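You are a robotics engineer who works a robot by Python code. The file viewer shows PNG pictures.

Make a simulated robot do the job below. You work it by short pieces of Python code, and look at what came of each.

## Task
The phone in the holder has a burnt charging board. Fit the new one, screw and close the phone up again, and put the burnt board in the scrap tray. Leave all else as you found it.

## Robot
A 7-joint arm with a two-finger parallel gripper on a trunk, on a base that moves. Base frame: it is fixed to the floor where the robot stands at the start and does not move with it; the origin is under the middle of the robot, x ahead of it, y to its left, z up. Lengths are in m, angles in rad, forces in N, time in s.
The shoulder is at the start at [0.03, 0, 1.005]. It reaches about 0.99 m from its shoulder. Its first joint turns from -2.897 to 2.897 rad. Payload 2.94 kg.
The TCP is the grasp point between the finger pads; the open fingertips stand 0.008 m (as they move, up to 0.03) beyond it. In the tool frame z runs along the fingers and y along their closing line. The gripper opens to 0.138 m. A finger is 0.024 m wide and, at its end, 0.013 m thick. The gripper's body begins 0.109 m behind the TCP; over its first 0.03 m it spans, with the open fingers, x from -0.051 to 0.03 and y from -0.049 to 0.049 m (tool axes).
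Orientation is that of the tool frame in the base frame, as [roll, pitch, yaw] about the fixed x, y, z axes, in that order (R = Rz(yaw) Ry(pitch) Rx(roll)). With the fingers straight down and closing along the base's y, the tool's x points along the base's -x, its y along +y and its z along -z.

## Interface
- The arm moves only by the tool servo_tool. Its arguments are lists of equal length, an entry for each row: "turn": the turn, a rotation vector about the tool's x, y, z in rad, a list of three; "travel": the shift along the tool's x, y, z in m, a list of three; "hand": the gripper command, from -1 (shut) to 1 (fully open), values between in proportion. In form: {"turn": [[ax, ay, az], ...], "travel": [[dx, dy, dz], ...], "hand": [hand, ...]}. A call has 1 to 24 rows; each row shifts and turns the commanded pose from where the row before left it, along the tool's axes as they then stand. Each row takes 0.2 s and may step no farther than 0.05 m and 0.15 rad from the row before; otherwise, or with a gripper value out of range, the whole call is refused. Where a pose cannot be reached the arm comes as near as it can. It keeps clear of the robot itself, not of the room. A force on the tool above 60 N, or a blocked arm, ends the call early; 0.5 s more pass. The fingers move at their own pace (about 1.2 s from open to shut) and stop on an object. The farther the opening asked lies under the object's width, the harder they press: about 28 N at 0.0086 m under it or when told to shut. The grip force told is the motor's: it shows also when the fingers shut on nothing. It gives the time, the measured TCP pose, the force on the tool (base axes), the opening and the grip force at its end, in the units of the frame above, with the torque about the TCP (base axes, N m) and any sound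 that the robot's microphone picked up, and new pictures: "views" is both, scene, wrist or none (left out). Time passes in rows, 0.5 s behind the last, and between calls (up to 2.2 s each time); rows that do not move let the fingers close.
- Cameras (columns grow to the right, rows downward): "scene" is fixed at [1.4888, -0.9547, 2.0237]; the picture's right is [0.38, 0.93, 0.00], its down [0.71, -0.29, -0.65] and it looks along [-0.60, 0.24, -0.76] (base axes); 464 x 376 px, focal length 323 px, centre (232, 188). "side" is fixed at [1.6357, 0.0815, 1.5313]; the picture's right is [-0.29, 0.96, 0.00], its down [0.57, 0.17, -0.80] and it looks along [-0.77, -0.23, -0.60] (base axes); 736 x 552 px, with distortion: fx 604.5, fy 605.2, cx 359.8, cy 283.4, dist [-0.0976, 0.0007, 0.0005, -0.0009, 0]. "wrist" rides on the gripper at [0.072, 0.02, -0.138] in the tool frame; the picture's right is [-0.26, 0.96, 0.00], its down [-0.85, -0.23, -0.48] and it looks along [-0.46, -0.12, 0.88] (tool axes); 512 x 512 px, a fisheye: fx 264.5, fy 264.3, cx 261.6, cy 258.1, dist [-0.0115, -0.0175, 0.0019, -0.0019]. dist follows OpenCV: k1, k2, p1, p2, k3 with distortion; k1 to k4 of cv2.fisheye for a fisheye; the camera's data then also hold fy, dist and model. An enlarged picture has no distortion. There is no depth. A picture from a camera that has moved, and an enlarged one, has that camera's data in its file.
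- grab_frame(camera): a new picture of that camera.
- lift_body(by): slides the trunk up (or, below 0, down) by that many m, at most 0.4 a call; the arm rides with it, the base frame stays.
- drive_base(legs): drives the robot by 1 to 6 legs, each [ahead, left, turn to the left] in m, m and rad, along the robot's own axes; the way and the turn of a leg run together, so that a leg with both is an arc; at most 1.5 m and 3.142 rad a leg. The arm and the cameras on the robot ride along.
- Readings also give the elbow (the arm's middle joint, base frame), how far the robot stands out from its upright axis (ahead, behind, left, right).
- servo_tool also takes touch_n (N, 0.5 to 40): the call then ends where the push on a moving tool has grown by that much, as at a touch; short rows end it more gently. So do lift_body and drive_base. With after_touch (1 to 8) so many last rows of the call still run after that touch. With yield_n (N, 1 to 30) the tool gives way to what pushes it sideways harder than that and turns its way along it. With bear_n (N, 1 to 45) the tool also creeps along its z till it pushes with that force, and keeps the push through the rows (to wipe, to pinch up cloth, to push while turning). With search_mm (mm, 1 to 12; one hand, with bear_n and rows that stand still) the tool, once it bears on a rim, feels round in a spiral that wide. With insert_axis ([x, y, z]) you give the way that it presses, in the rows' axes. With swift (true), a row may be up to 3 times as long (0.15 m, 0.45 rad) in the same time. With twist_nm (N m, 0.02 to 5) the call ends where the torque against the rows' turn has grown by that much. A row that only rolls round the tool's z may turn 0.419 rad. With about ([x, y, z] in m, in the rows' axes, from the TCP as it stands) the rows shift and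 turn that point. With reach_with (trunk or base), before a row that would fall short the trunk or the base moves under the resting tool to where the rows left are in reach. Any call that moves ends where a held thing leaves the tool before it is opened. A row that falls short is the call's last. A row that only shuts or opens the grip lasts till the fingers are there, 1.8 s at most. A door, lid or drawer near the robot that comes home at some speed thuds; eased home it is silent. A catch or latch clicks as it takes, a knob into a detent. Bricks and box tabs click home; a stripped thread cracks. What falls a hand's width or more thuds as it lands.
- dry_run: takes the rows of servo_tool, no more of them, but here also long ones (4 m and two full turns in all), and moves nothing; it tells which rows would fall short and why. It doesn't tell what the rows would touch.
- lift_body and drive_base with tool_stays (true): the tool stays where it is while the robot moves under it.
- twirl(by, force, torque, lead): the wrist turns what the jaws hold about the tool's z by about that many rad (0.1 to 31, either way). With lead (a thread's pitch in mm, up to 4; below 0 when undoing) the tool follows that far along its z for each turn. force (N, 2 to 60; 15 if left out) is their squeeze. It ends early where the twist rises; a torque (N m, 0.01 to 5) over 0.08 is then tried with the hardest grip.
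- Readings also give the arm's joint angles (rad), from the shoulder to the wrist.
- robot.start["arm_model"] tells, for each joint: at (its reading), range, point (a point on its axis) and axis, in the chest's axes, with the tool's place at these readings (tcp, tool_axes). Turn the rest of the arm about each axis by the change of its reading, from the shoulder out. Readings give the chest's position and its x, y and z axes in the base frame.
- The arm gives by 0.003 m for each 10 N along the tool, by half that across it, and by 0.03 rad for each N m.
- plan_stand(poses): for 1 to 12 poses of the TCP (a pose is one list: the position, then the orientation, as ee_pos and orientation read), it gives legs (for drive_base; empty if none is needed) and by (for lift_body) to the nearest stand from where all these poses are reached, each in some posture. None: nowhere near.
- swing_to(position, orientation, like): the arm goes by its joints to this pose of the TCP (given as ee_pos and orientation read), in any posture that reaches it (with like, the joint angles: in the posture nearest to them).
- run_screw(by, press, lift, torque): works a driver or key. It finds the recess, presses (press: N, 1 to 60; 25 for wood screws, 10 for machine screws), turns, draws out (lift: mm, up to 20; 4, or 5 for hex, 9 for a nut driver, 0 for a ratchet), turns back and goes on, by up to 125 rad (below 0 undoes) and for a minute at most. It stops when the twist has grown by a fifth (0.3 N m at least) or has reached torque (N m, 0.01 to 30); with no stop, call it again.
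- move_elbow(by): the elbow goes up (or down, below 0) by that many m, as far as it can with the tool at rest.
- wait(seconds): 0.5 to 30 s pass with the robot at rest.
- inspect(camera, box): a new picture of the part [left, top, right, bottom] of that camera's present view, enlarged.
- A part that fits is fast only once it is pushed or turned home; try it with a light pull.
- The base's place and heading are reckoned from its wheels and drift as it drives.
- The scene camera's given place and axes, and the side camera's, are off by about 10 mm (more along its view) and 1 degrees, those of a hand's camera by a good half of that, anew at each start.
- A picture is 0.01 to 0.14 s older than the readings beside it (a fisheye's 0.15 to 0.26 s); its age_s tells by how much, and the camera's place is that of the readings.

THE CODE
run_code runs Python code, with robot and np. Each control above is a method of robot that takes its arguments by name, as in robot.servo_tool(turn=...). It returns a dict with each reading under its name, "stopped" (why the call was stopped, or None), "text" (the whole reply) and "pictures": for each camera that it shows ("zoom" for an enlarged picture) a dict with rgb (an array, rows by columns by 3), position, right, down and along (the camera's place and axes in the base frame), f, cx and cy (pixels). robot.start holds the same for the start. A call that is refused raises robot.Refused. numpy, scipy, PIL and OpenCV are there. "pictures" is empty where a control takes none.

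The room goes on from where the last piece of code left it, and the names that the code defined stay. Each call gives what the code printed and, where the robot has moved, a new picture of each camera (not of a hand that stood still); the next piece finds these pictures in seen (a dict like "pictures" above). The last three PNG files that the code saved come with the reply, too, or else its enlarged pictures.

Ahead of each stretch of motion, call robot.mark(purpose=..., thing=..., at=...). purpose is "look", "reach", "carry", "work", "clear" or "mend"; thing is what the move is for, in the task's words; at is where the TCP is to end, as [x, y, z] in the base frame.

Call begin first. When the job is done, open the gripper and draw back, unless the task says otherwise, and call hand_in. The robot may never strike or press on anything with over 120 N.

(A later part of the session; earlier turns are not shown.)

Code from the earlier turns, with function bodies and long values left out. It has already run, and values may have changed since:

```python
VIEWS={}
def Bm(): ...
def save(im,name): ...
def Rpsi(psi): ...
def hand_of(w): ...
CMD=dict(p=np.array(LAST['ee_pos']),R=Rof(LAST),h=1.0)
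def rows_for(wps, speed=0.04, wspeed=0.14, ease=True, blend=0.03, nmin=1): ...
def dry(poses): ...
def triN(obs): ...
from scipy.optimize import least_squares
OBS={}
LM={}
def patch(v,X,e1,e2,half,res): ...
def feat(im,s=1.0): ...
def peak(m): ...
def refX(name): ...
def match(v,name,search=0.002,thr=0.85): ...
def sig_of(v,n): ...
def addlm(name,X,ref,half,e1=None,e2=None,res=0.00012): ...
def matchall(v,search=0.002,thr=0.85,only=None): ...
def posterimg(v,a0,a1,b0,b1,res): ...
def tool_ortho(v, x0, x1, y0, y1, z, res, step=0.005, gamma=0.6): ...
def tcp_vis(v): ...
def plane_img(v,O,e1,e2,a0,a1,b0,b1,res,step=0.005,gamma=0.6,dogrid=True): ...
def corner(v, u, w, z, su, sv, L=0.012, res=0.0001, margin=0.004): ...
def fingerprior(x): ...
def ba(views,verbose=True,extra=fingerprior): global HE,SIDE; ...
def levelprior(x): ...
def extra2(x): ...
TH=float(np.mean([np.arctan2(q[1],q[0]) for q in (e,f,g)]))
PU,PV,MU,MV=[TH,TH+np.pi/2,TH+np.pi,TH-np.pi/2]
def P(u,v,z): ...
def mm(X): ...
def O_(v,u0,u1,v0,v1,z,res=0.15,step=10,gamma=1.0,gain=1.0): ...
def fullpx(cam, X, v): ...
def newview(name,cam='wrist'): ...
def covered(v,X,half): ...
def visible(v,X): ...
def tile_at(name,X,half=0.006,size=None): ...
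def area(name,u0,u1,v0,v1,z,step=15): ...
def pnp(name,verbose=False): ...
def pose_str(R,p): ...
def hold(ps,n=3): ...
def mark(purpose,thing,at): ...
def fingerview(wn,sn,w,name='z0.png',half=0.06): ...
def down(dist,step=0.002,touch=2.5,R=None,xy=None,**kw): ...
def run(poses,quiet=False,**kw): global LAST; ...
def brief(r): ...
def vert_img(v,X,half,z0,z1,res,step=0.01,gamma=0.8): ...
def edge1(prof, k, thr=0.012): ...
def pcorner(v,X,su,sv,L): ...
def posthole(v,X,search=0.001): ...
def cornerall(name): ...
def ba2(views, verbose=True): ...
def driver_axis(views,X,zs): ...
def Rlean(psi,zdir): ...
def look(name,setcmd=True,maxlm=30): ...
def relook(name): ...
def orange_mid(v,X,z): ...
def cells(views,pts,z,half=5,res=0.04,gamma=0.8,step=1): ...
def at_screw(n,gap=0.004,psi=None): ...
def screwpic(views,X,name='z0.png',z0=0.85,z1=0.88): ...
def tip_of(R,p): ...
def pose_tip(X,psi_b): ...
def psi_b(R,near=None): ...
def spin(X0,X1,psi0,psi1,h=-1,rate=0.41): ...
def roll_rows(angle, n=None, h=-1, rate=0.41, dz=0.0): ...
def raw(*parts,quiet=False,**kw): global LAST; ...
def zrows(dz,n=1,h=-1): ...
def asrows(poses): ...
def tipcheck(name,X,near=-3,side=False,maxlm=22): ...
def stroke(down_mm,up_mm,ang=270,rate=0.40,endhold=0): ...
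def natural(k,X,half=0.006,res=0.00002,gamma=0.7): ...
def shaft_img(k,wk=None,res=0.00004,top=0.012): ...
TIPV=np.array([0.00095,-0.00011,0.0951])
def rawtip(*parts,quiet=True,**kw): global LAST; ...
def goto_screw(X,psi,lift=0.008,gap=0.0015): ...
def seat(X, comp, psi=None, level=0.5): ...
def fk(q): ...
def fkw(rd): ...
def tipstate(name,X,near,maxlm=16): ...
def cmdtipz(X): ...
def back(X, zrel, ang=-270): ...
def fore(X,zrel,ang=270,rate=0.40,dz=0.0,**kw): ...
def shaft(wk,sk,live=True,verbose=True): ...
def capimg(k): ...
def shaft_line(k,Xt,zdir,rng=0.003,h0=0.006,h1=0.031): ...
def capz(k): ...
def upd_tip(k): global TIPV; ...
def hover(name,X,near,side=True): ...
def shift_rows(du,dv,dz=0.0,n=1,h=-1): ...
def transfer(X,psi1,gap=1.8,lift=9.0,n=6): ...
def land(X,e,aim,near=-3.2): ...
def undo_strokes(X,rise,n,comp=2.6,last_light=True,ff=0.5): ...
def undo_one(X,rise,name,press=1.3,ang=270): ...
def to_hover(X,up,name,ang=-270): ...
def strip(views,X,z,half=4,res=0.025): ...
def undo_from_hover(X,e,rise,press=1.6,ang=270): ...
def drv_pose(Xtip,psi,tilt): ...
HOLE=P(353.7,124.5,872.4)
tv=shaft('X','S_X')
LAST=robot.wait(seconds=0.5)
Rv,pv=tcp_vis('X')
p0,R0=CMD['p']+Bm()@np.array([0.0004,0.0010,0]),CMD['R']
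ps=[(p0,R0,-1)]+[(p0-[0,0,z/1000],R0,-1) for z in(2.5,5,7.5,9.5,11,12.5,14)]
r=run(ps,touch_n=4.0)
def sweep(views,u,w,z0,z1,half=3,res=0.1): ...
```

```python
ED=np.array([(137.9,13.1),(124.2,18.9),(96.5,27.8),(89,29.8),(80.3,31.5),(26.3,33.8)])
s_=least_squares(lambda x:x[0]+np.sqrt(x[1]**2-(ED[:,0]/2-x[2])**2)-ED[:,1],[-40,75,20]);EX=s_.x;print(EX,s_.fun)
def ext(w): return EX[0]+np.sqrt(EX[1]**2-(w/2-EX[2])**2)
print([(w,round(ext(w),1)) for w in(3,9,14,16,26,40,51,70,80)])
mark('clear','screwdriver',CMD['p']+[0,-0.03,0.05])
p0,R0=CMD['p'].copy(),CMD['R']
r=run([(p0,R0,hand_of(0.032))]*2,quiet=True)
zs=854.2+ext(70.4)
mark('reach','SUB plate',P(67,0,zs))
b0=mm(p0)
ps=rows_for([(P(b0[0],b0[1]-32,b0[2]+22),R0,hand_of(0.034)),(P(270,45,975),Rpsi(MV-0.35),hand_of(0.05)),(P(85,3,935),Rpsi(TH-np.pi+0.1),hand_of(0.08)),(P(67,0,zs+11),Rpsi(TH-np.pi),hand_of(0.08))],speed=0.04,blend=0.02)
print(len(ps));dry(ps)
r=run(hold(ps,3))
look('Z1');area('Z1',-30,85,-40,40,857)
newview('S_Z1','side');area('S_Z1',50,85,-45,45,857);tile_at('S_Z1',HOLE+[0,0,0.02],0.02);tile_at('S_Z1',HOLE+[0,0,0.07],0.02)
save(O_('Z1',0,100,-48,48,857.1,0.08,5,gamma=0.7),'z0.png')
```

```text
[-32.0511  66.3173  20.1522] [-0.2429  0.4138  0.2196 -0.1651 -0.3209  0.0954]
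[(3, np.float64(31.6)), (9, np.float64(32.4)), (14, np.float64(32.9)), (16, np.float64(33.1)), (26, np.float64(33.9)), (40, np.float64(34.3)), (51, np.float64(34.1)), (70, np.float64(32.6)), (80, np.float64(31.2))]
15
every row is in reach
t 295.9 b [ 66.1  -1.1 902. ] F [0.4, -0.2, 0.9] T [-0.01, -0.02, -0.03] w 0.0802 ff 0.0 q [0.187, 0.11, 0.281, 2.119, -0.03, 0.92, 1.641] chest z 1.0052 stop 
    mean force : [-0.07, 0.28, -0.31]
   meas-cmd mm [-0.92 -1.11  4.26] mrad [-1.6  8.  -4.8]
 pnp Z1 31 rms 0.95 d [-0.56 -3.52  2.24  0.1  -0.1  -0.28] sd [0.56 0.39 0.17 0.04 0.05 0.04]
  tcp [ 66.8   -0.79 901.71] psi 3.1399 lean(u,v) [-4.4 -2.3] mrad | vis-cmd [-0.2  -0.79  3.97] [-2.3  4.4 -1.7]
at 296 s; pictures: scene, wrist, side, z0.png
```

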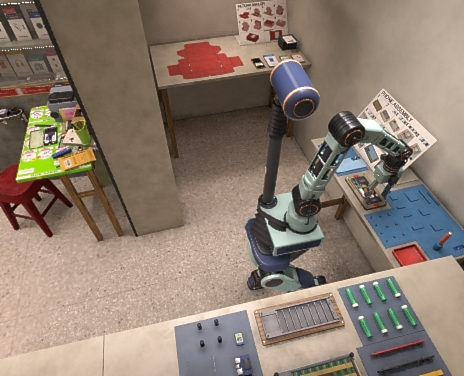

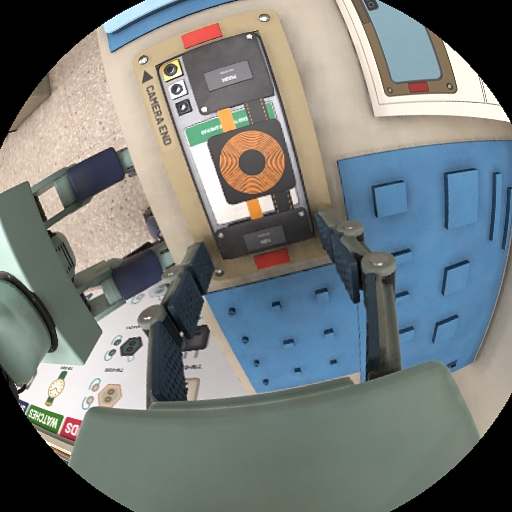

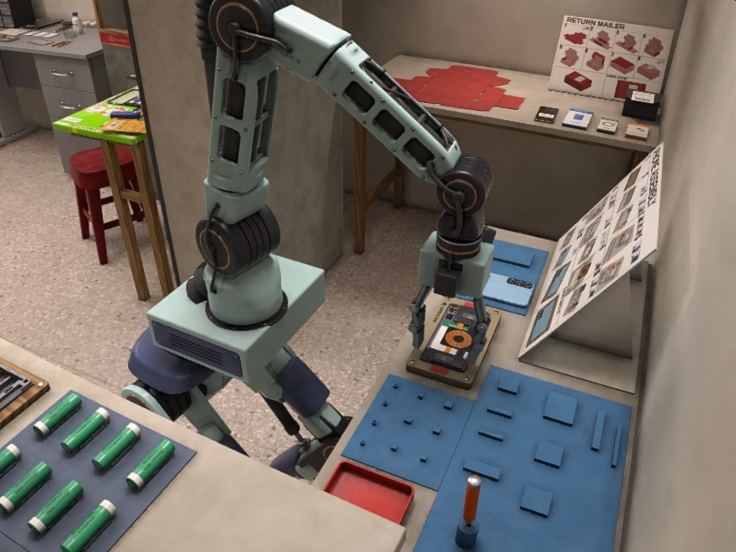

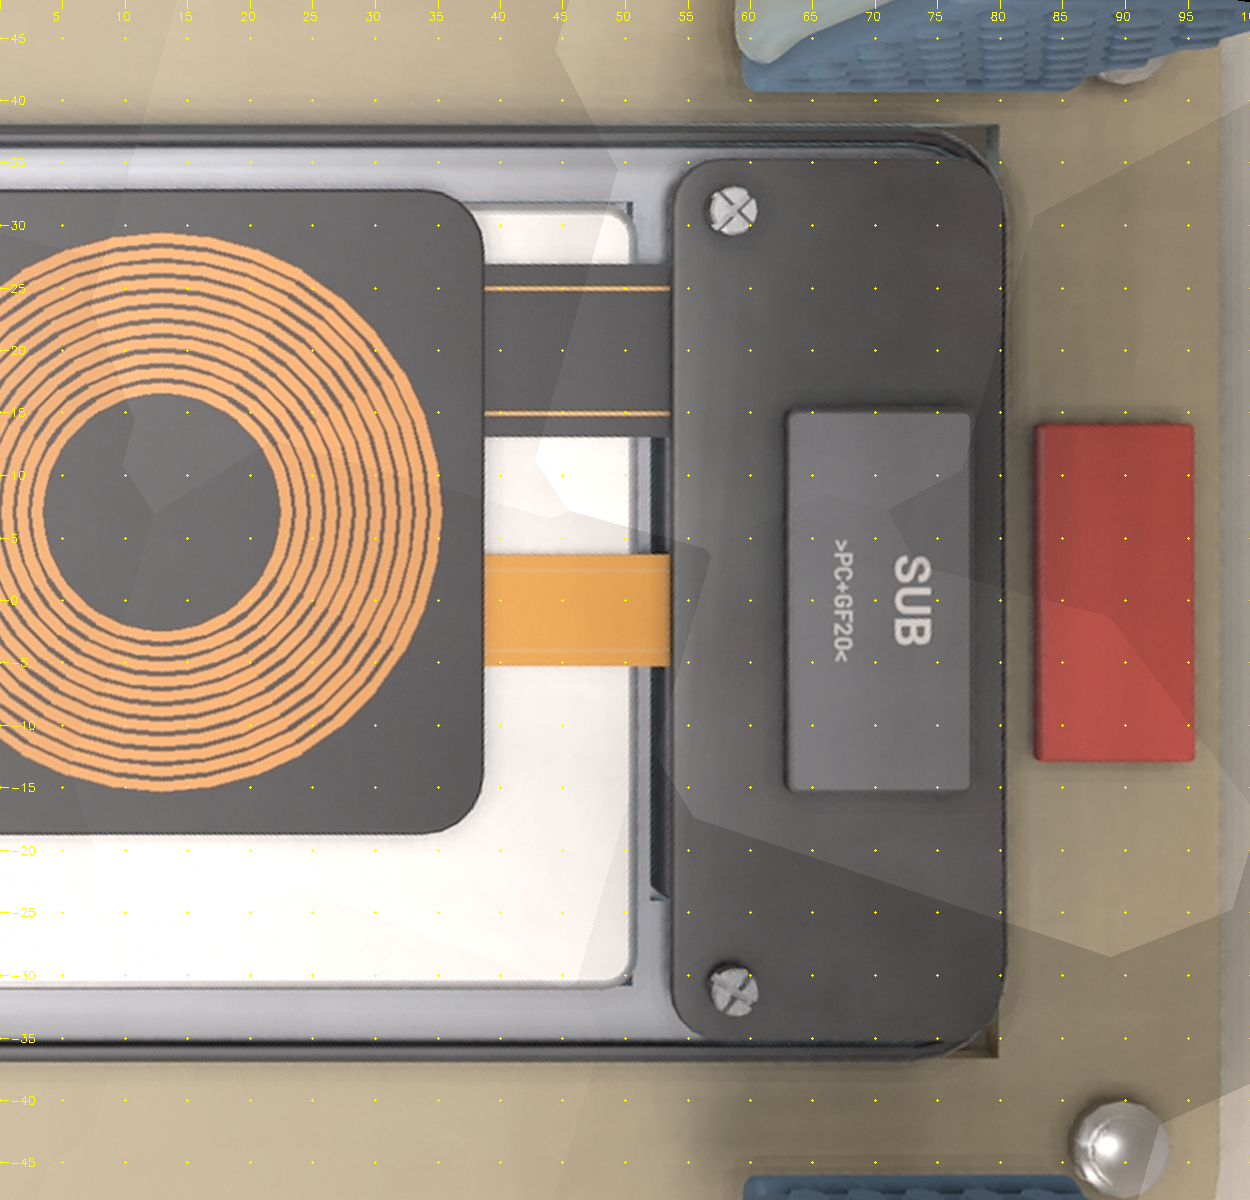

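```python
area('Z1',-25,-10,-25,14,855.4,step=8)
for n,(u,w,hf) in dict(bt1=(-17.3,-17.5,0.0028),bt2=(-17.3,-10.5,0.0028),bt3=(-17.3,8.5,0.0028)).items():
    addlm(n,P(u,w,855.42),'Z1',hf,res=0.0001)
    ob=[(k,match(k,n,0.001,0.8)[0]) for k in('H','I','M','S_H')];ob=[o for o in ob if o[1] is not None]+[('Z1',OBS[('Z1',n)][0])]
    X,e=triN(ob);LM[n]['X']=X;print(n,mm(X),len(ob),np.round(e*1000,2))
def goto(p,R=None,h=None,speed=0.006,nh=3,**kw):
    return run(hold(rows_for([(p,CMD['R'] if R is None else R,CMD['h'] if h is None else h)],speed=speed),nh),**kw)
mark('reach','SUB plate',P(67,0.1,zs))
r=goto(P(67,0.1,zs+0.3),h=hand_of(0.076))
look('Z2')
def closeto(w,n=4,p=None,R=None):
    p=CMD['p'] if p is None else p;R=CMD['R'] if R is None else R
    return run([(p,R,hand_of(w) if w>0 else -1)]*n)
e=mm(CMD['p'])-[67,0.1,zs]
if abs(e[1])<1.2 and abs(e[2])<1.3:
    r=closeto(0.0635,p=CMD['p']-Bm()@np.array([0,e[1],0])/1000)
    look('SUB_home',setcmd=False);area('SUB_home',50,82,-38,38,857)
    newview('S_X','side');fingerview('SUB_home','S_X',0.070,half=0.055)
```

```text
bt1 [-17.3  -17.51 855.42] 5 [0.01 0.05 0.05 0.08 0.01]
bt2 [-17.31 -10.52 855.43] 5 [0.02 0.05 0.05 0.08 0.02]
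bt3 [-17.3    8.48 855.45] 5 [0.04 0.06 0.04 0.08 0.02]
t 297.4 b [ 67.8   0.7 886.5] F [-0.3, -0.2, 0.2] T [0.01, 0.02, -0.04] w 0.076 ff 0.1 q [0.183, 0.14, 0.278, 2.133, -0.042, 0.874, 1.648] chest z 1.0052 stop 
    mean force : [-0.06, 0.18, -0.17]
   meas-cmd mm [ 0.83  0.57 -0.54] mrad [ 0.7  3.6 -3.1]
 pnp Z2 29 rms 1.01 d [-0.08 -1.9   3.55 -0.81  0.63  0.29] sd [0.55 0.39 0.17 0.03 0.04 0.04]
  tcp [ 67.83   1.17 886.58] psi 3.1405 lean(u,v) [-5.3 -1.6] mrad | vis-cmd [ 0.83  1.07 -0.46] [0.7 0.9 0.6]
t 298.3 b [ 68.1  -1.6 885.7] F [0.2, -0.7, 2.2] T [-0.02, -0.02, -0.07] w 0.0708 ff 21.9 q [0.183, 0.136, 0.278, 2.138, -0.042, 0.873, 1.648] chest z 1.0053 stop 
    mean force : [0.24, -0.46, 1.12]
   meas-cmd mm [ 0.24 -1.72 -0.88] mrad [ 2.2 -0.3 -1.7]
 pnp SUB_home 29 rms 1.02 d [-1.31 -0.35  2.12  0.03  1.19  0.88] sd [0.55 0.4  0.17 0.03 0.04 0.04]
  tcp [ 67.81   0.13 886.88] psi 3.1405 lean(u,v) [-5.  -1.2] mrad | vis-cmd [-0.02  0.02  0.3 ] [ 0.4 -0.3  0.1]
at 298 s; pictures: scene, wrist, side, z0.png
```

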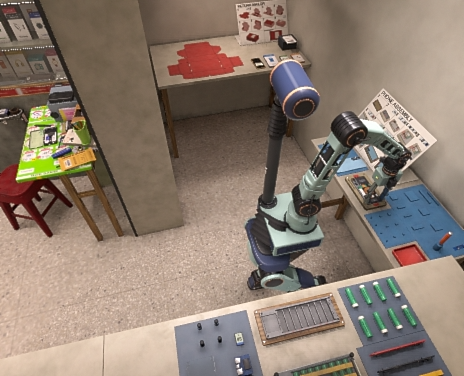

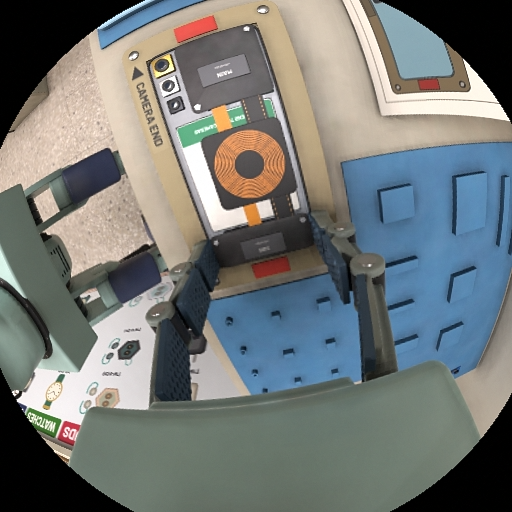

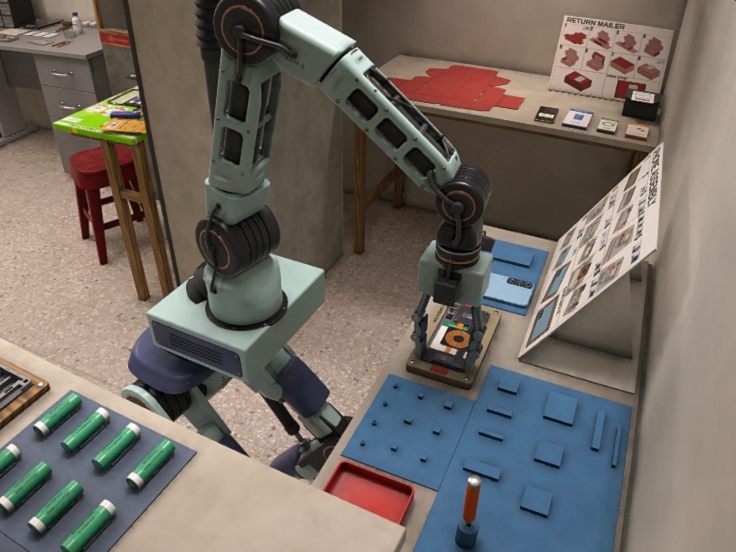

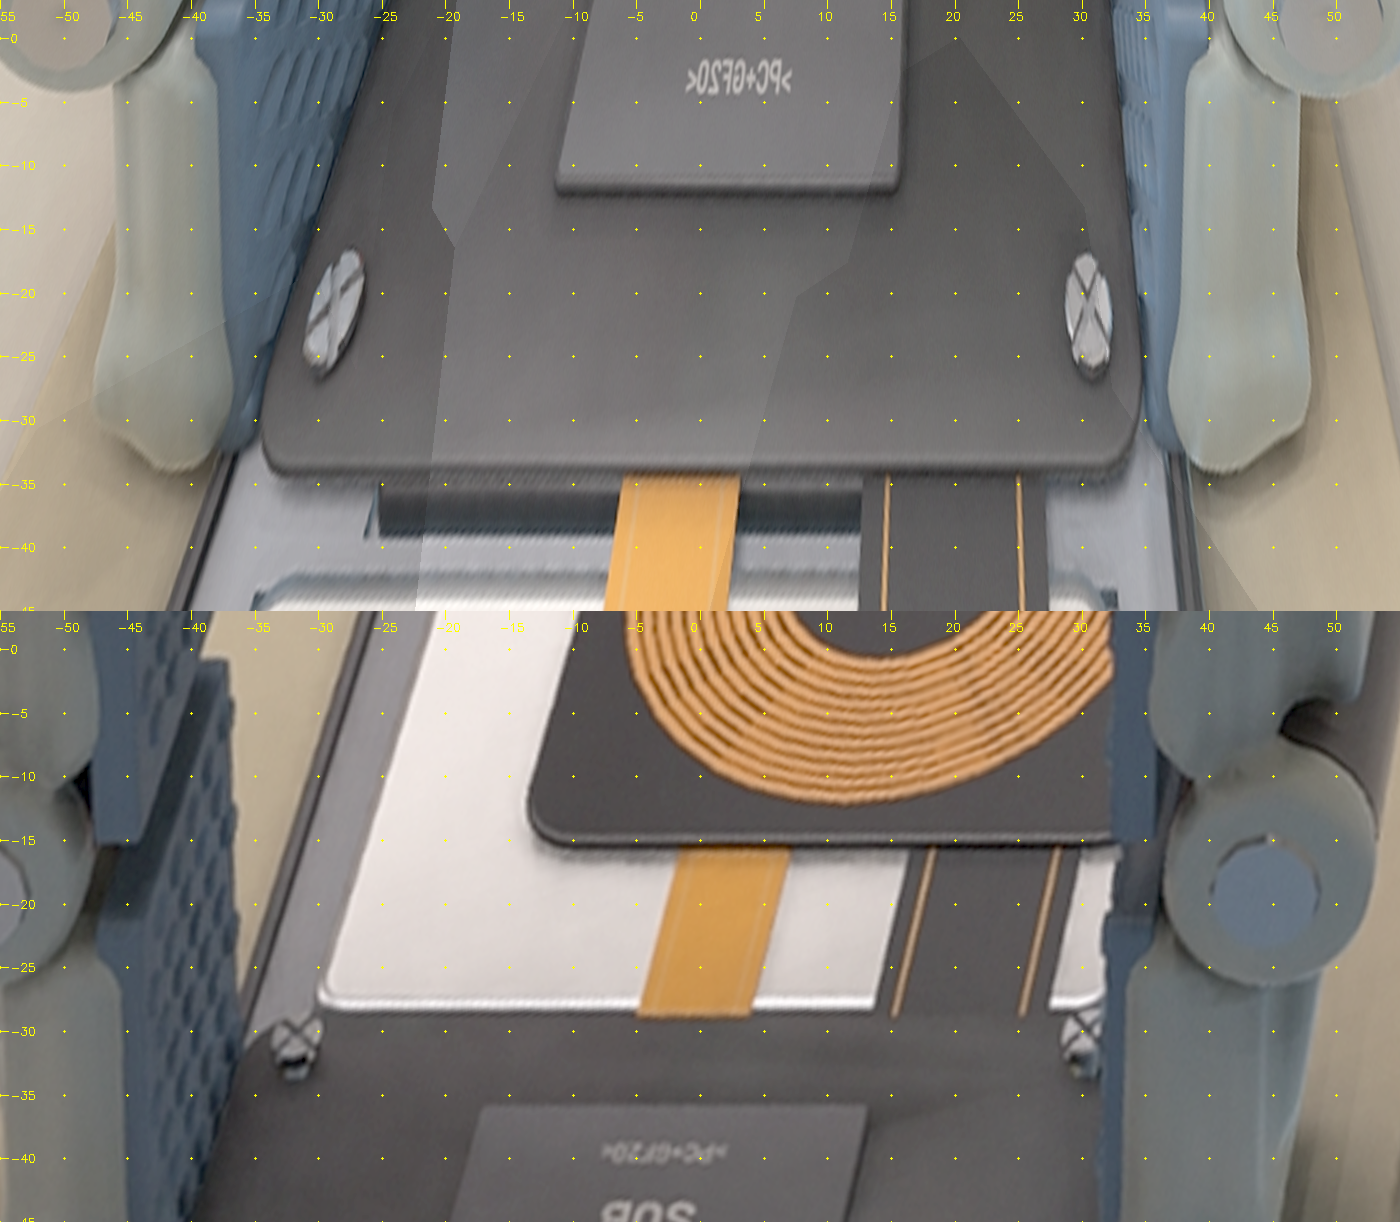

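```python
def pull(dist,limit,step=0.001,nh=3):
    p0=CMD['p'].copy();n=int(np.ceil(dist/step))
    return run(hold([(p0+[0,0,dist*(i+1)/n],CMD['R'],CMD['h']) for i in range(n)],nh),touch_n=limit)
mark('work','lift the SUB plate off',CMD['p']+[0,0,0.009])
r=pull(0.009,10)
look('Z3');area('Z3',50,82,-38,38,866)
newview('S_X','side');area('S_X',50,85,-40,40,860)
Rv,pv=tcp_vis('Z3');dzz=(pv-tcp_vis('SUB_home')[1])[2]*1000;print(dzz)
save(O_('Z3',45,90,-42,42,857.1+dzz,0.1,5,gamma=0.7),'z0.png')
save(natural('S_X',P(66,0,860),0.05,0.00008),'z1.png')
```

```text
t 300.9 b [ 68.5  -0.9 894.1] F [-0.6, -0.1, 0.2] T [0.0, 0.01, 0.02] w 0.0708 ff 21.5 q [0.187, 0.12, 0.276, 2.129, -0.033, 0.897, 1.639] chest z 1.0052 stop 
    mean force : [-0.06, -0.24, 0.02]
    heard : pop
   meas-cmd mm [ 0.65 -1.05 -1.48] mrad [ 2.2 -0.3 -1.7]
 pnp Z3 29 rms 0.91 d [-0.56 -1.95  2.38  0.07  0.7   1.  ] sd [0.56 0.42 0.17 0.04 0.04 0.04]
  tcp [ 68.75  -0.55 895.07] psi 3.1406 lean(u,v) [-4.5 -0.6] mrad | vis-cmd [ 0.91 -0.66 -0.5 ] [ 1.  -0.8  0.1]
8.194874520829787
at 301 s; pictures: scene, wrist, side, z0.png, z1.png
```

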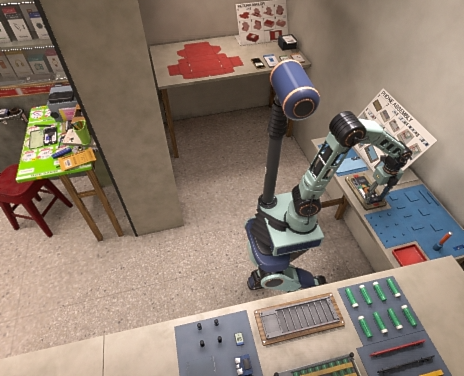

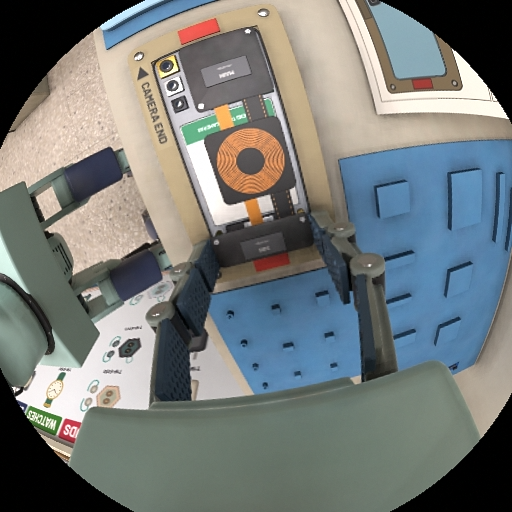

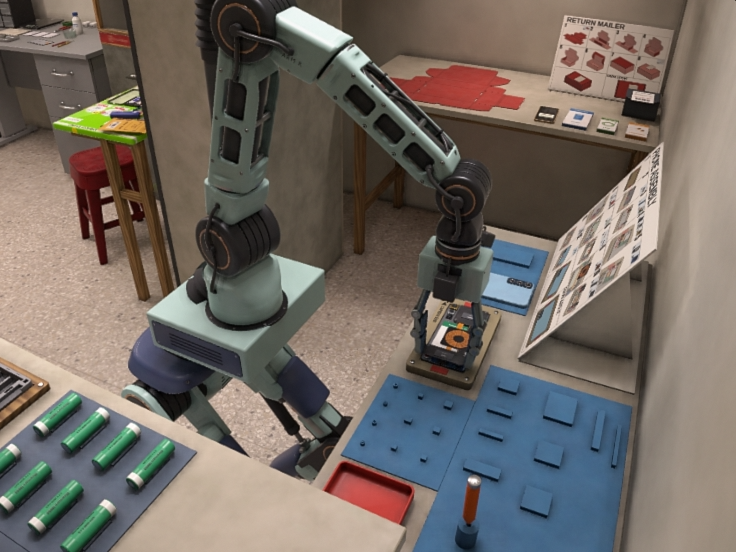

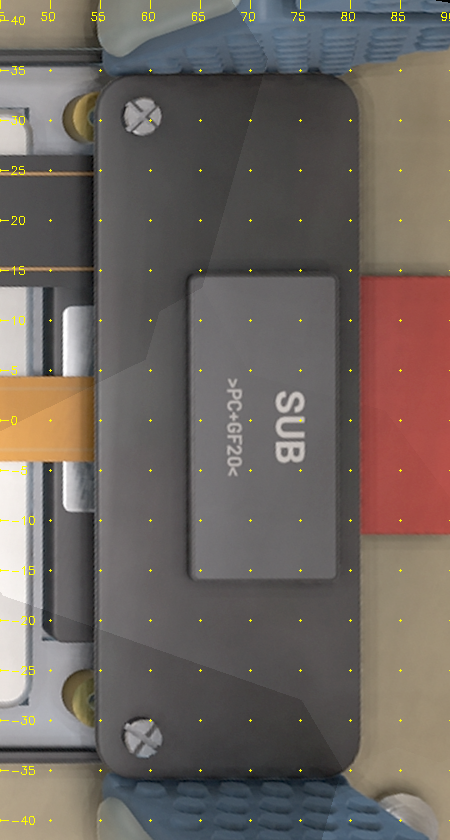

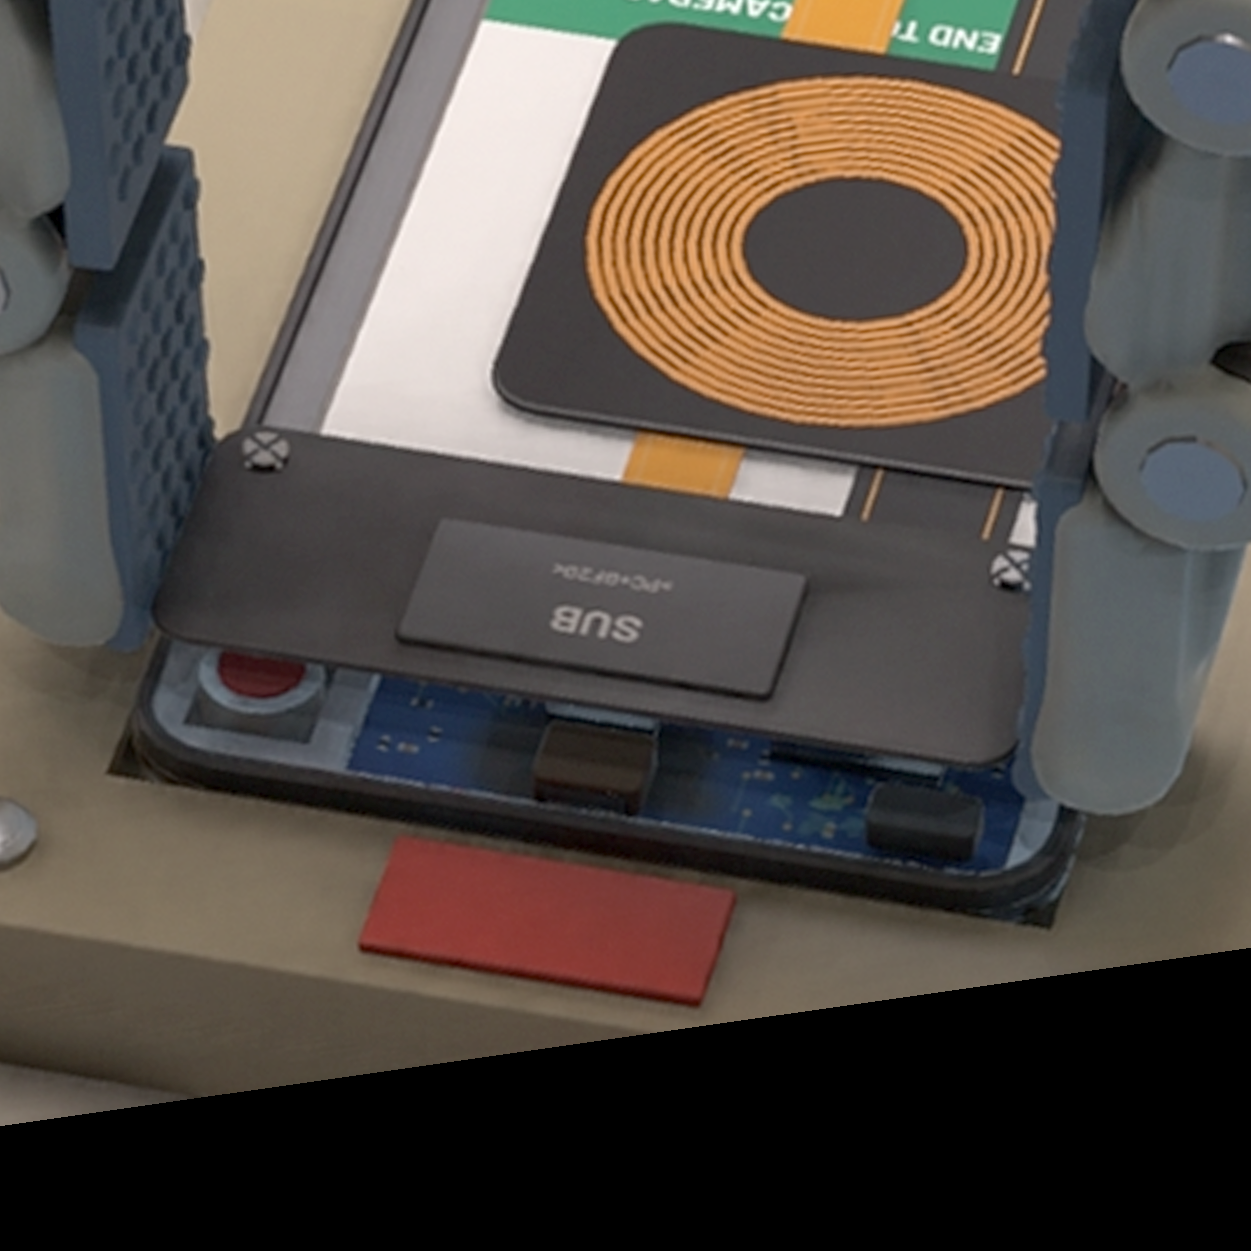

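```python
Rh,ph=tcp_vis('SUB_home')
mark('carry','SUB plate to the mat',P(244.85,114.7,874.9))
b0=mm(CMD['p'])
ps=rows_for([(P(b0[0]+4,b0[1]+2,908),CMD['R'],CMD['h']),(P(240,111,905),CMD['R'],CMD['h']),(P(244.85,114.7,882),CMD['R'],CMD['h'])],speed=0.024,blend=0.015)
print(len(ps));r=run(hold(ps,3))
look('Z4');area('Z4',230,260,78,150,851)
newview('S_open1','side');area('S_open1',48,85,-38,38,852)
area('Z4',48,85,-38,38,852)
dzz=(tcp_vis('Z4')[1]-ph)[2]*1000
save(O_('Z4',220,270,70,160,857.1+dzz,0.1,5,gamma=0.7),'z0.png')
save(np.hstack([O_(k,45,90,-42,42,853,0.08,5,gamma=0.7) for k in('S_open1','Z4')]),'z1.png')
```

```text
12
t 304.0 b [245.2 114.1 880.2] F [0.0, 1.0, -0.3] T [-0.02, 0.0, 0.01] w 0.0708 ff 22.1 q [0.412, 0.485, 0.168, 1.644, -0.086, 1.021, 1.312] chest z 1.0057 stop 
    mean force : [0.25, 0.03, -0.35]
   meas-cmd mm [ 0.34 -0.59 -1.8 ] mrad [-1.   0.5 -1.8]
 pnp Z4 0 rms 0.00 d [0. 0. 0. 0. 0. 0.] sd [4.  4.  4.  1.2 1.2 1.2]
  tcp [245.85 113.96 880.59] psi 3.1392 lean(u,v) [-5.7 -2.3] mrad | vis-cmd [ 1.   -0.74 -1.41] [-1.7  1.2 -1.4]
at 304 s; pictures: scene, wrist, side, z0.png, z1.png
```

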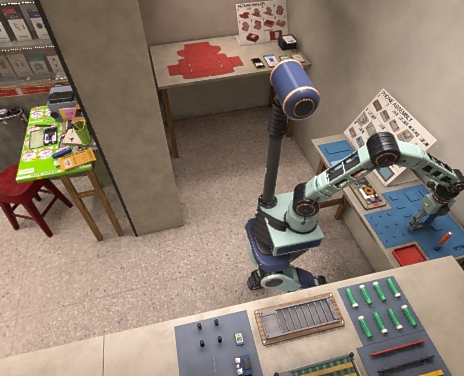

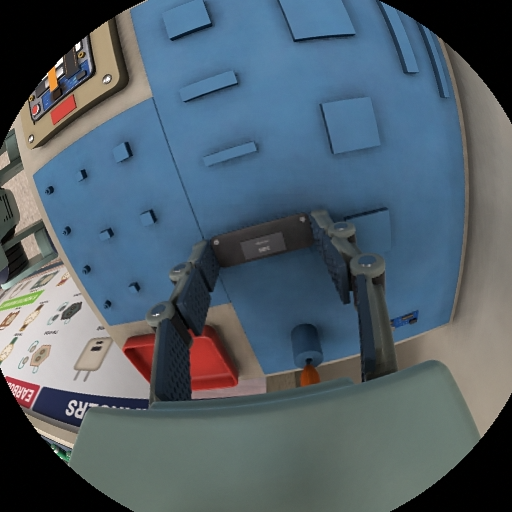

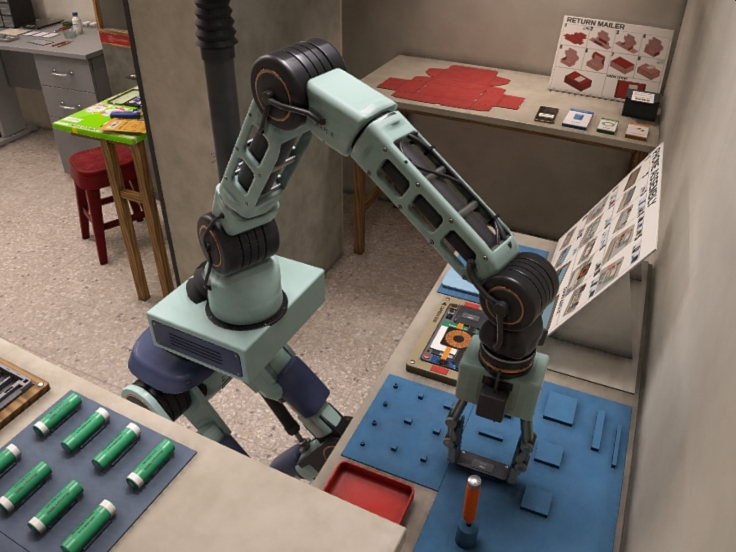

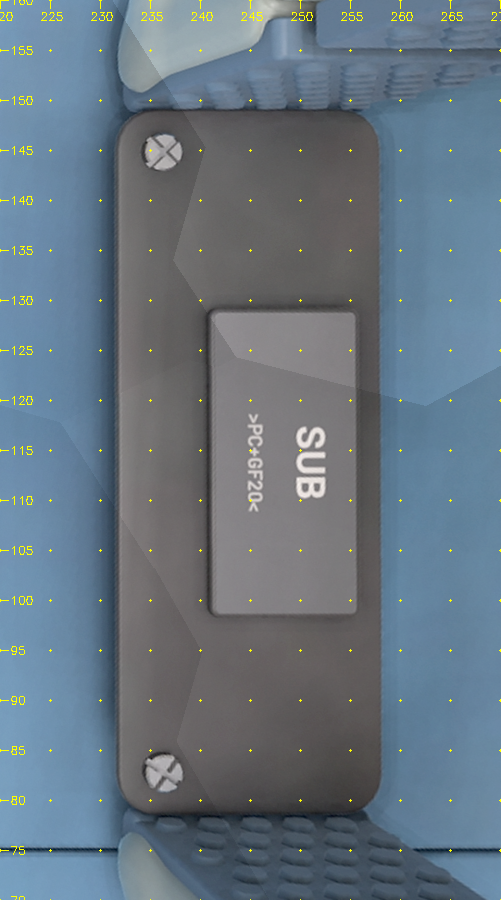

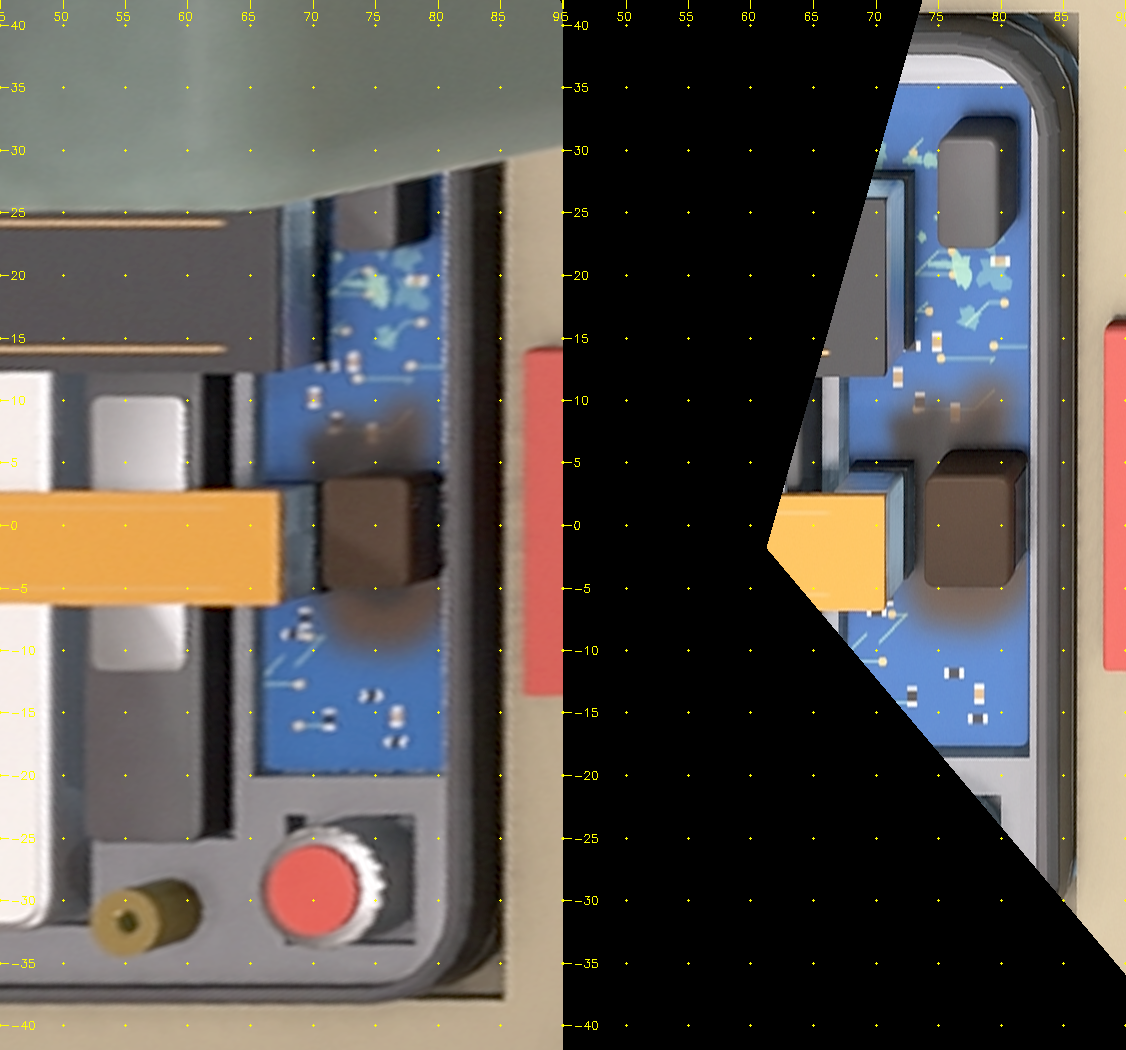

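```python
for n,l in LM.items():
    print(n, np.round(mm(l['X']),1), [k for k in l if k in('ref','corner','pc','post','off')], l.get('ref'))
print(list(VIEWS.keys()))
```

```text
m_p1 [-19.6 142.2 900.2] [] None
m_p2 [-19.2 117.2 858. ] [] None
m_p3 [-116.8  116.3  859.4] [] None
m_tri [-83.4 -47.3 850.6] [] None
m_tab [ 98.7  13.8 851.4] [] None
m_senno [ 57.8  -0.  859.6] [] None
m_lens3 [-40.7 -26.8 861.4] [] None
m_post1 [144.7 -53.9 845.2] [] None
m_post4 [270.1 -54.1 844.9] [] None
m_matc [119.8 -74.7 836.4] [] None
m_matc2 [299.  -74.6 836.6] [] None
m_ped [253.4 139.4 843.5] [] None
m_pedL [-157.1   73.7  843.7] [] None
m_hole [353.8 124.1 872.4] [] None
tri [-78.6 -47.4 850.5] ['ref'] B
CA [-63.6 -47.4 850.5] ['ref'] B
ME [-51.5 -47.4 850.5] ['ref'] B
RA [-41.5 -47.4 850.5] ['ref'] B
ND [-24.4 -47.4 850.5] ['ref'] B
tabR1 [ 97.5  13.  852. ] ['ref'] B
tabR2 [ 97.6 -12.9 851.5] ['ref'] B
senno [ 57.3   2.1 859.7] ['ref', 'off'] B
post1 [144.4 -53.8 846.1] ['post'] None
post2 [186.3 -53.7 846.1] ['post'] None
post3 [228.2 -53.8 846.1] ['post'] None
post4 [270.  -53.8 846.1] ['post'] None
po0 [-118.5  142.4  900.2] ['ref'] B
po1 [-19.2 142.4 900.2] ['ref'] B
po2 [-118.9  117.7  857.5] ['ref'] B
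po3 [-19.5 117.7 857.5] ['ref'] B
po4 [-107.3  123.   866.7] ['ref'] B
po5 [-92.2 123.  866.7] ['ref'] B
po6 [-119.4  151.4  915.9] ['ref'] B
po7 [-99.3 151.4 915.9] ['ref'] B
po8 [-74.3 151.4 915.9] ['ref'] B
po9 [-54.2 151.4 915.8] ['ref'] B
po10 [-20.4 132.8 883.7] ['ref'] B
po11 [-20.4 127.  873.7] ['ref'] B
po12 [-139.6  137.   891.1] ['ref'] B
po13 [-151.   119.2  860.2] ['ref'] B
po14 [-144.8  128.8  876.8] ['ref'] B
po15 [-19.  174.5 955.7] ['ref'] B
po16 [-24.1 162.8 935.3] ['ref'] B
po17 [-72.6 170.8 949.3] ['ref'] B
po18 [-44.  173.1 953.1] ['ref'] B
po19 [-402.6  149.4  912.7] ['ref'] B
po20 [-341.   148.9  911.8] ['ref'] B
po21 [-365.5  129.5  878.4] ['ref'] B
po22 [-395.4  136.5  890.6] ['ref'] B
po23 [-342.7  118.6  859.6] ['ref'] B
po24 [-95.2 158.7 928.5] ['ref'] B
po25 [-201.4  114.   857.9] ['ref', 'off'] B
c1 [119.7 -74.6 837.2] ['corner'] None
c2 [298.5 -74.7 837.2] ['corner'] None
c3 [ 30.1  70.4 837.3] ['corner'] None
c4 [ 30.2 298.6 837.2] ['corner'] None
c5 [408.4  69.8 837.3] ['corner'] None
c7 [-125.   -77.5  837.2] ['corner'] None
c8 [-124.9   95.4  837.2] ['corner'] None
tabL1 [-99.   12.9 851.6] ['ref'] D
tabL2 [-99.1 -13.  851.6] ['ref'] D
k_mb0 [ 56.4  94.8 844.2] ['pc'] None
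k_mb1 [ 83.  124.6 844.2] ['pc'] None
k_mb2 [ 56.4 124.5 844.3] ['pc'] None
k_mb3 [ 83.1  94.8 844.3] ['pc'] None
k_cb0 [124.6  90.8 844.3] ['pc'] None
k_cb1 [134.3 128.5 844.2] ['pc'] None
k_cb2 [124.6 128.4 844.3] ['pc'] None
k_cb3 [134.4  90.9 844.2] ['pc'] None
k_st0 [176.   91.8 844.3] ['pc'] None
k_st1 [182.6 127.4 844.3] ['pc'] None
k_st2 [175.9 127.4 844.3] ['pc'] None
k_st3 [182.8  91.8 844.2] ['pc'] None
k_sub0 [235.2  89.8 844.3] ['pc'] None
k_sub1 [252.9 139.4 844.3] ['pc'] None
k_sub2 [235.2 139.3 844.3] ['pc'] None
k_sub3 [253.   89.8 844.3] ['pc'] None
k_bat0 [ 56.9 172.5 844.2] ['pc'] None
k_bat1 [112.4 216.2 844.2] ['pc'] None
k_bat2 [ 57.  216.  844.3] ['pc'] None
k_bat3 [112.5 172.5 844.2] ['pc'] None
k_sq10 [161.6 176.5 844.3] ['pc'] None
k_sq11 [197.2 212.2 844.2] ['pc'] None
k_sq12 [161.5 212.  844.3] ['pc'] None
k_sq13 [197.2 176.5 844.2] ['pc'] None
k_sq20 [246.2 176.5 844.2] ['pc'] None
k_sq21 [281.8 212.3 844.2] ['pc'] None
k_sq22 [246.2 212.  844.3] ['pc'] None
k_sq23 [281.9 176.6 844.2] ['pc'] None
k_cw0 [ 64.9 248.7 844.2] ['pc'] None
k_cw1 [144.4 259.6 844.2] ['pc'] None
k_cw2 [ 65.  259.3 844.3] ['pc'] None
k_cw3 [144.5 248.8 844.3] ['pc'] None
k_cn0 [ 84.9 280.1 844.3] ['pc'] None
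k_cn1 [164.4 285.9 844.3] ['pc'] None
k_cn2 [ 84.9 285.7 844.3] ['pc'] None
k_cn3 [164.4 280.1 844.3] ['pc'] None
k_s10 [143.5  29.1 844.3] ['pc'] None
k_s11 [155.3  40.8 844.2] ['pc'] None
k_s20 [199.3  30.1 844.3] ['pc'] None
k_s21 [209.1  39.8 844.2] ['pc'] None
k_s30 [255.2  31.1 844.3] ['pc'] None
k_s31 [262.9  38.8 844.3] ['pc'] None
k_s40 [145.8 -13.5 844.3] ['pc'] None
k_s41 [153.   -6.3 844.2] ['pc'] None
k_s50 [200.8 -15.3 844.3] ['pc'] None
k_s51 [207.5  -4.6 844.3] ['pc'] None
k_s60 [255.4 -13.6 844.3] ['pc'] None
k_s61 [262.6  -6.4 844.3] ['pc'] None
k_far0 [-331.   -51.   843.2] ['pc'] None
k_far1 [-281.    69.   843.2] ['pc'] None
k_far2 [-331.    69.   843.2] ['pc'] None
k_far3 [-279.9  -50.8  844.3] ['pc'] None
bt1 [-17.3 -17.5 855.4] ['ref'] Z1
bt2 [-17.3 -10.5 855.4] ['ref'] Z1
bt3 [-17.3   8.5 855.4] ['ref'] Z1
['A', 'S0', 'B', 'C', 'S_C', 'D', 'S_D', 'E', 'S_E', 'F', 'S_F', 'G', 'S_G', 'H', 'S_H', 'I', 'J', 'S_J', 'S_K', 'K', 'L', 'S_L', 'M', 'S_M', 'N', 'S_N', 'O', 'S_O', 'P', 'S_P', 'Q', 'S_Q', 'R', 'S_R', 'T', 'S_T', 'U', 'S_U', 'V', 'S_V', 'W', 'S_W', 'Y', 'S_Y', 'S_a', 'S_b', 'S_c', 'X', 'Z1', 'S_Z1', 'Z2', 'SUB_home', 'Z3', 'S_X', 'Z4', 'S_open1']
at 304 s; pictures: none, as the robot has not moved
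```

```python
save(np.ascontiguousarray(seen['wrist']['rgb']),'z0.png')
```

```text
at 304 s; pictures: z0.png
```

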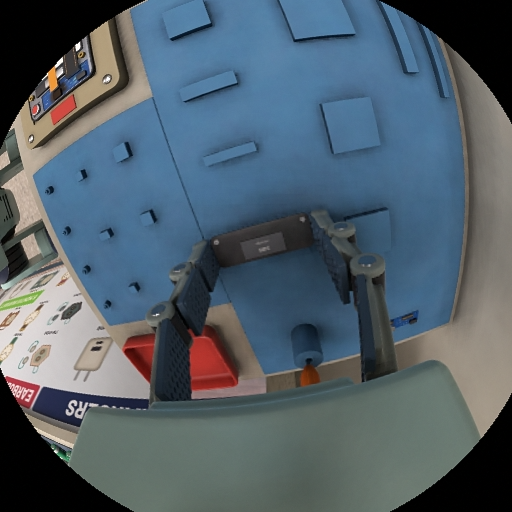

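```python
print({k:l['pc'] for k,l in LM.items() if 'pc' in l and k.startswith(('k_st','k_sq1'))})
area('Z4',120,300,80,220,844.25,step=12)
im=O_('Z4',115,300,80,220,844.25,res=0.18,step=10)
save(im,'z0.png')
print(pose_str(*tcp_vis('Z4')))
```

```text
{'k_st0': (1, 1, 0.0055999999999999835), 'k_st1': (-1, -1, 0.0055999999999999835), 'k_st2': (1, -1, 0.0055999999999999835), 'k_st3': (-1, 1, 0.0055999999999999835), 'k_sq10': (1, 1, 0.008), 'k_sq11': (-1, -1, 0.008), 'k_sq12': (1, -1, 0.008), 'k_sq13': (-1, 1, 0.008)}
tcp [245.85 113.96 880.59] psi 3.1392 lean(u,v) [-5.7 -2.3] mrad
at 304 s; pictures: z0.png
```

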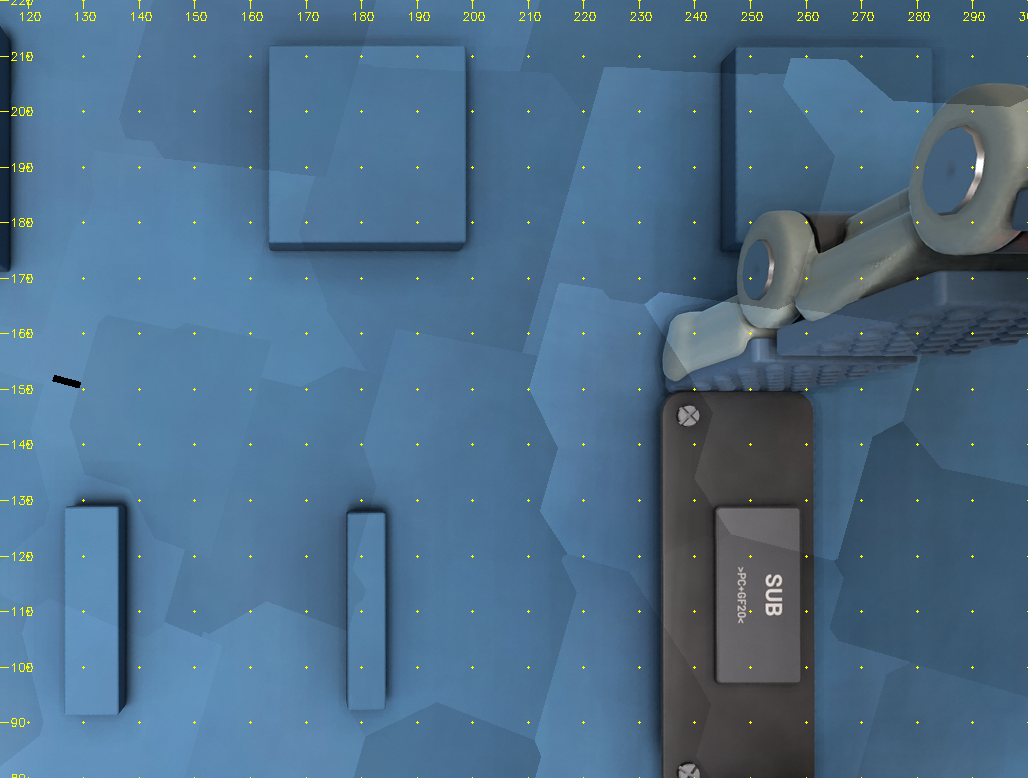

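```python
def relook(name,wide=True):
    v=VIEWS[name]
    R0,p0=v['Rt'].copy(),v['pt'].copy()
    only=lambda n:visible(v,LM[n]['X'])
    matchall(name,0.003,0.85,only=only);cornerall(name)
    cnt=lambda: sum(1 for k in OBS if k[0]==name)
    if cnt()<8 and wide:
        best=(cnt(),np.zeros(3))
        for du,dv in [(-1.5,0),(1.5,0),(0,1.5),(0,-1.5),(-1.5,1.5),(1.5,1.5),(-1.5,-1.5),(1.5,-1.5),(-3,0),(-3,1.5),(3,0),(0,3),(0,-3)]:
            d=Bm()@np.array([du,dv,0])/1000;v['pt']=p0+d;cornerall(name)
            if cnt()>best[0]: best=(cnt(),d)
        v['pt']=p0+best[1];cornerall(name)
    pnp(name)
    cornerall(name);pnp(name)
    matchall(name,0.001,0.88,only=only);cornerall(name);pnp(name,True)
look('Z4')
```

```text
pnp Z4 25 rms 1.14 d [ 1.63 -0.61  0.91 -1.7  -0.02  1.22] sd [0.73 1.18 0.28 0.06 0.06 0.12]
  tcp [244.17 113.69 881.81] psi 3.1401 lean(u,v) [-5.3 -0.6] mrad | vis-cmd [-1.68 -0.27  1.22] [ 1.7 -0.4  0.9]
at 304 s; pictures: 1688_zoom.png, 1689_zoom.png, 1690_zoom.png
```

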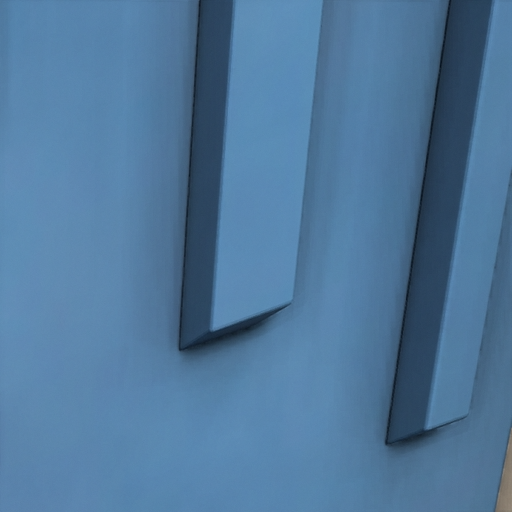

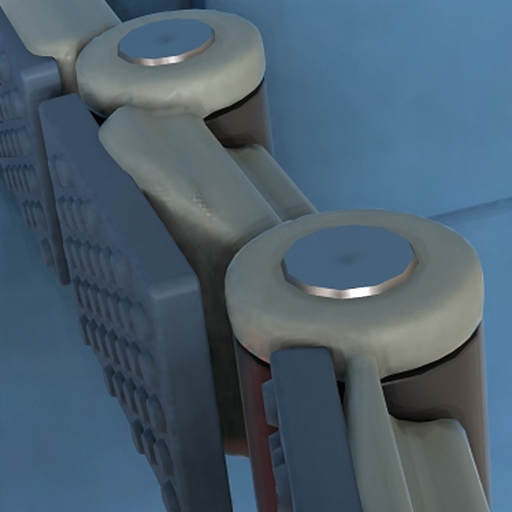

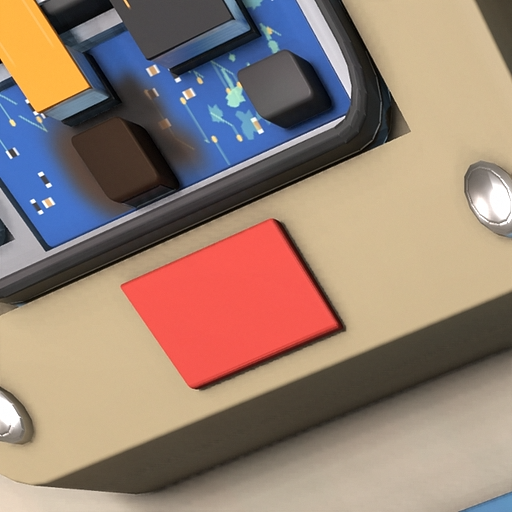

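```python
tgt=P(244.85,114.7,874.85)
mark('carry','SUB cover plate',tgt)
p0=CMD['p'].copy()
ps=[(np.r_[tgt[:2],z/1000],CMD['R'],CMD['h']) for z in (879.5,877.5,876.2,875.4,874.8,874.2,873.6,873.0)]
r=run(ps,touch_n=2.5)
look('SUB_rest')
save(np.ascontiguousarray(robot.grab_frame(camera='wrist')['pictures']['wrist']['rgb']),'z0.png')
```

```text
t 306.0 b [245.7 115.5 874.7] F [-0.4, -0.4, 0.0] T [0.03, -0.03, 0.02] w 0.0708 ff 22.3 q [0.408, 0.497, 0.166, 1.644, -0.086, 1.009, 1.312] chest z 1.0057 stop stopped in row 7: the force on the tool changed by as much as was asked; the commanded pose now lies on the ro
   meas-cmd mm [0.84 0.8  0.  ] mrad [ 1.2  0.7 -2.3]
 pnp SUB_rest 24 rms 1.09 d [ 0.16  0.37  2.82 -0.88  1.12  0.68] sd [0.74 1.12 0.28 0.05 0.06 0.11]
  tcp [244.64 115.96 875.45] psi 3.1404 lean(u,v) [-6.5 -0.5] mrad | vis-cmd [-0.21  1.26  0.75] [0.2 1.1 0.3]
at 306 s; pictures: scene, wrist, side, z0.png
```

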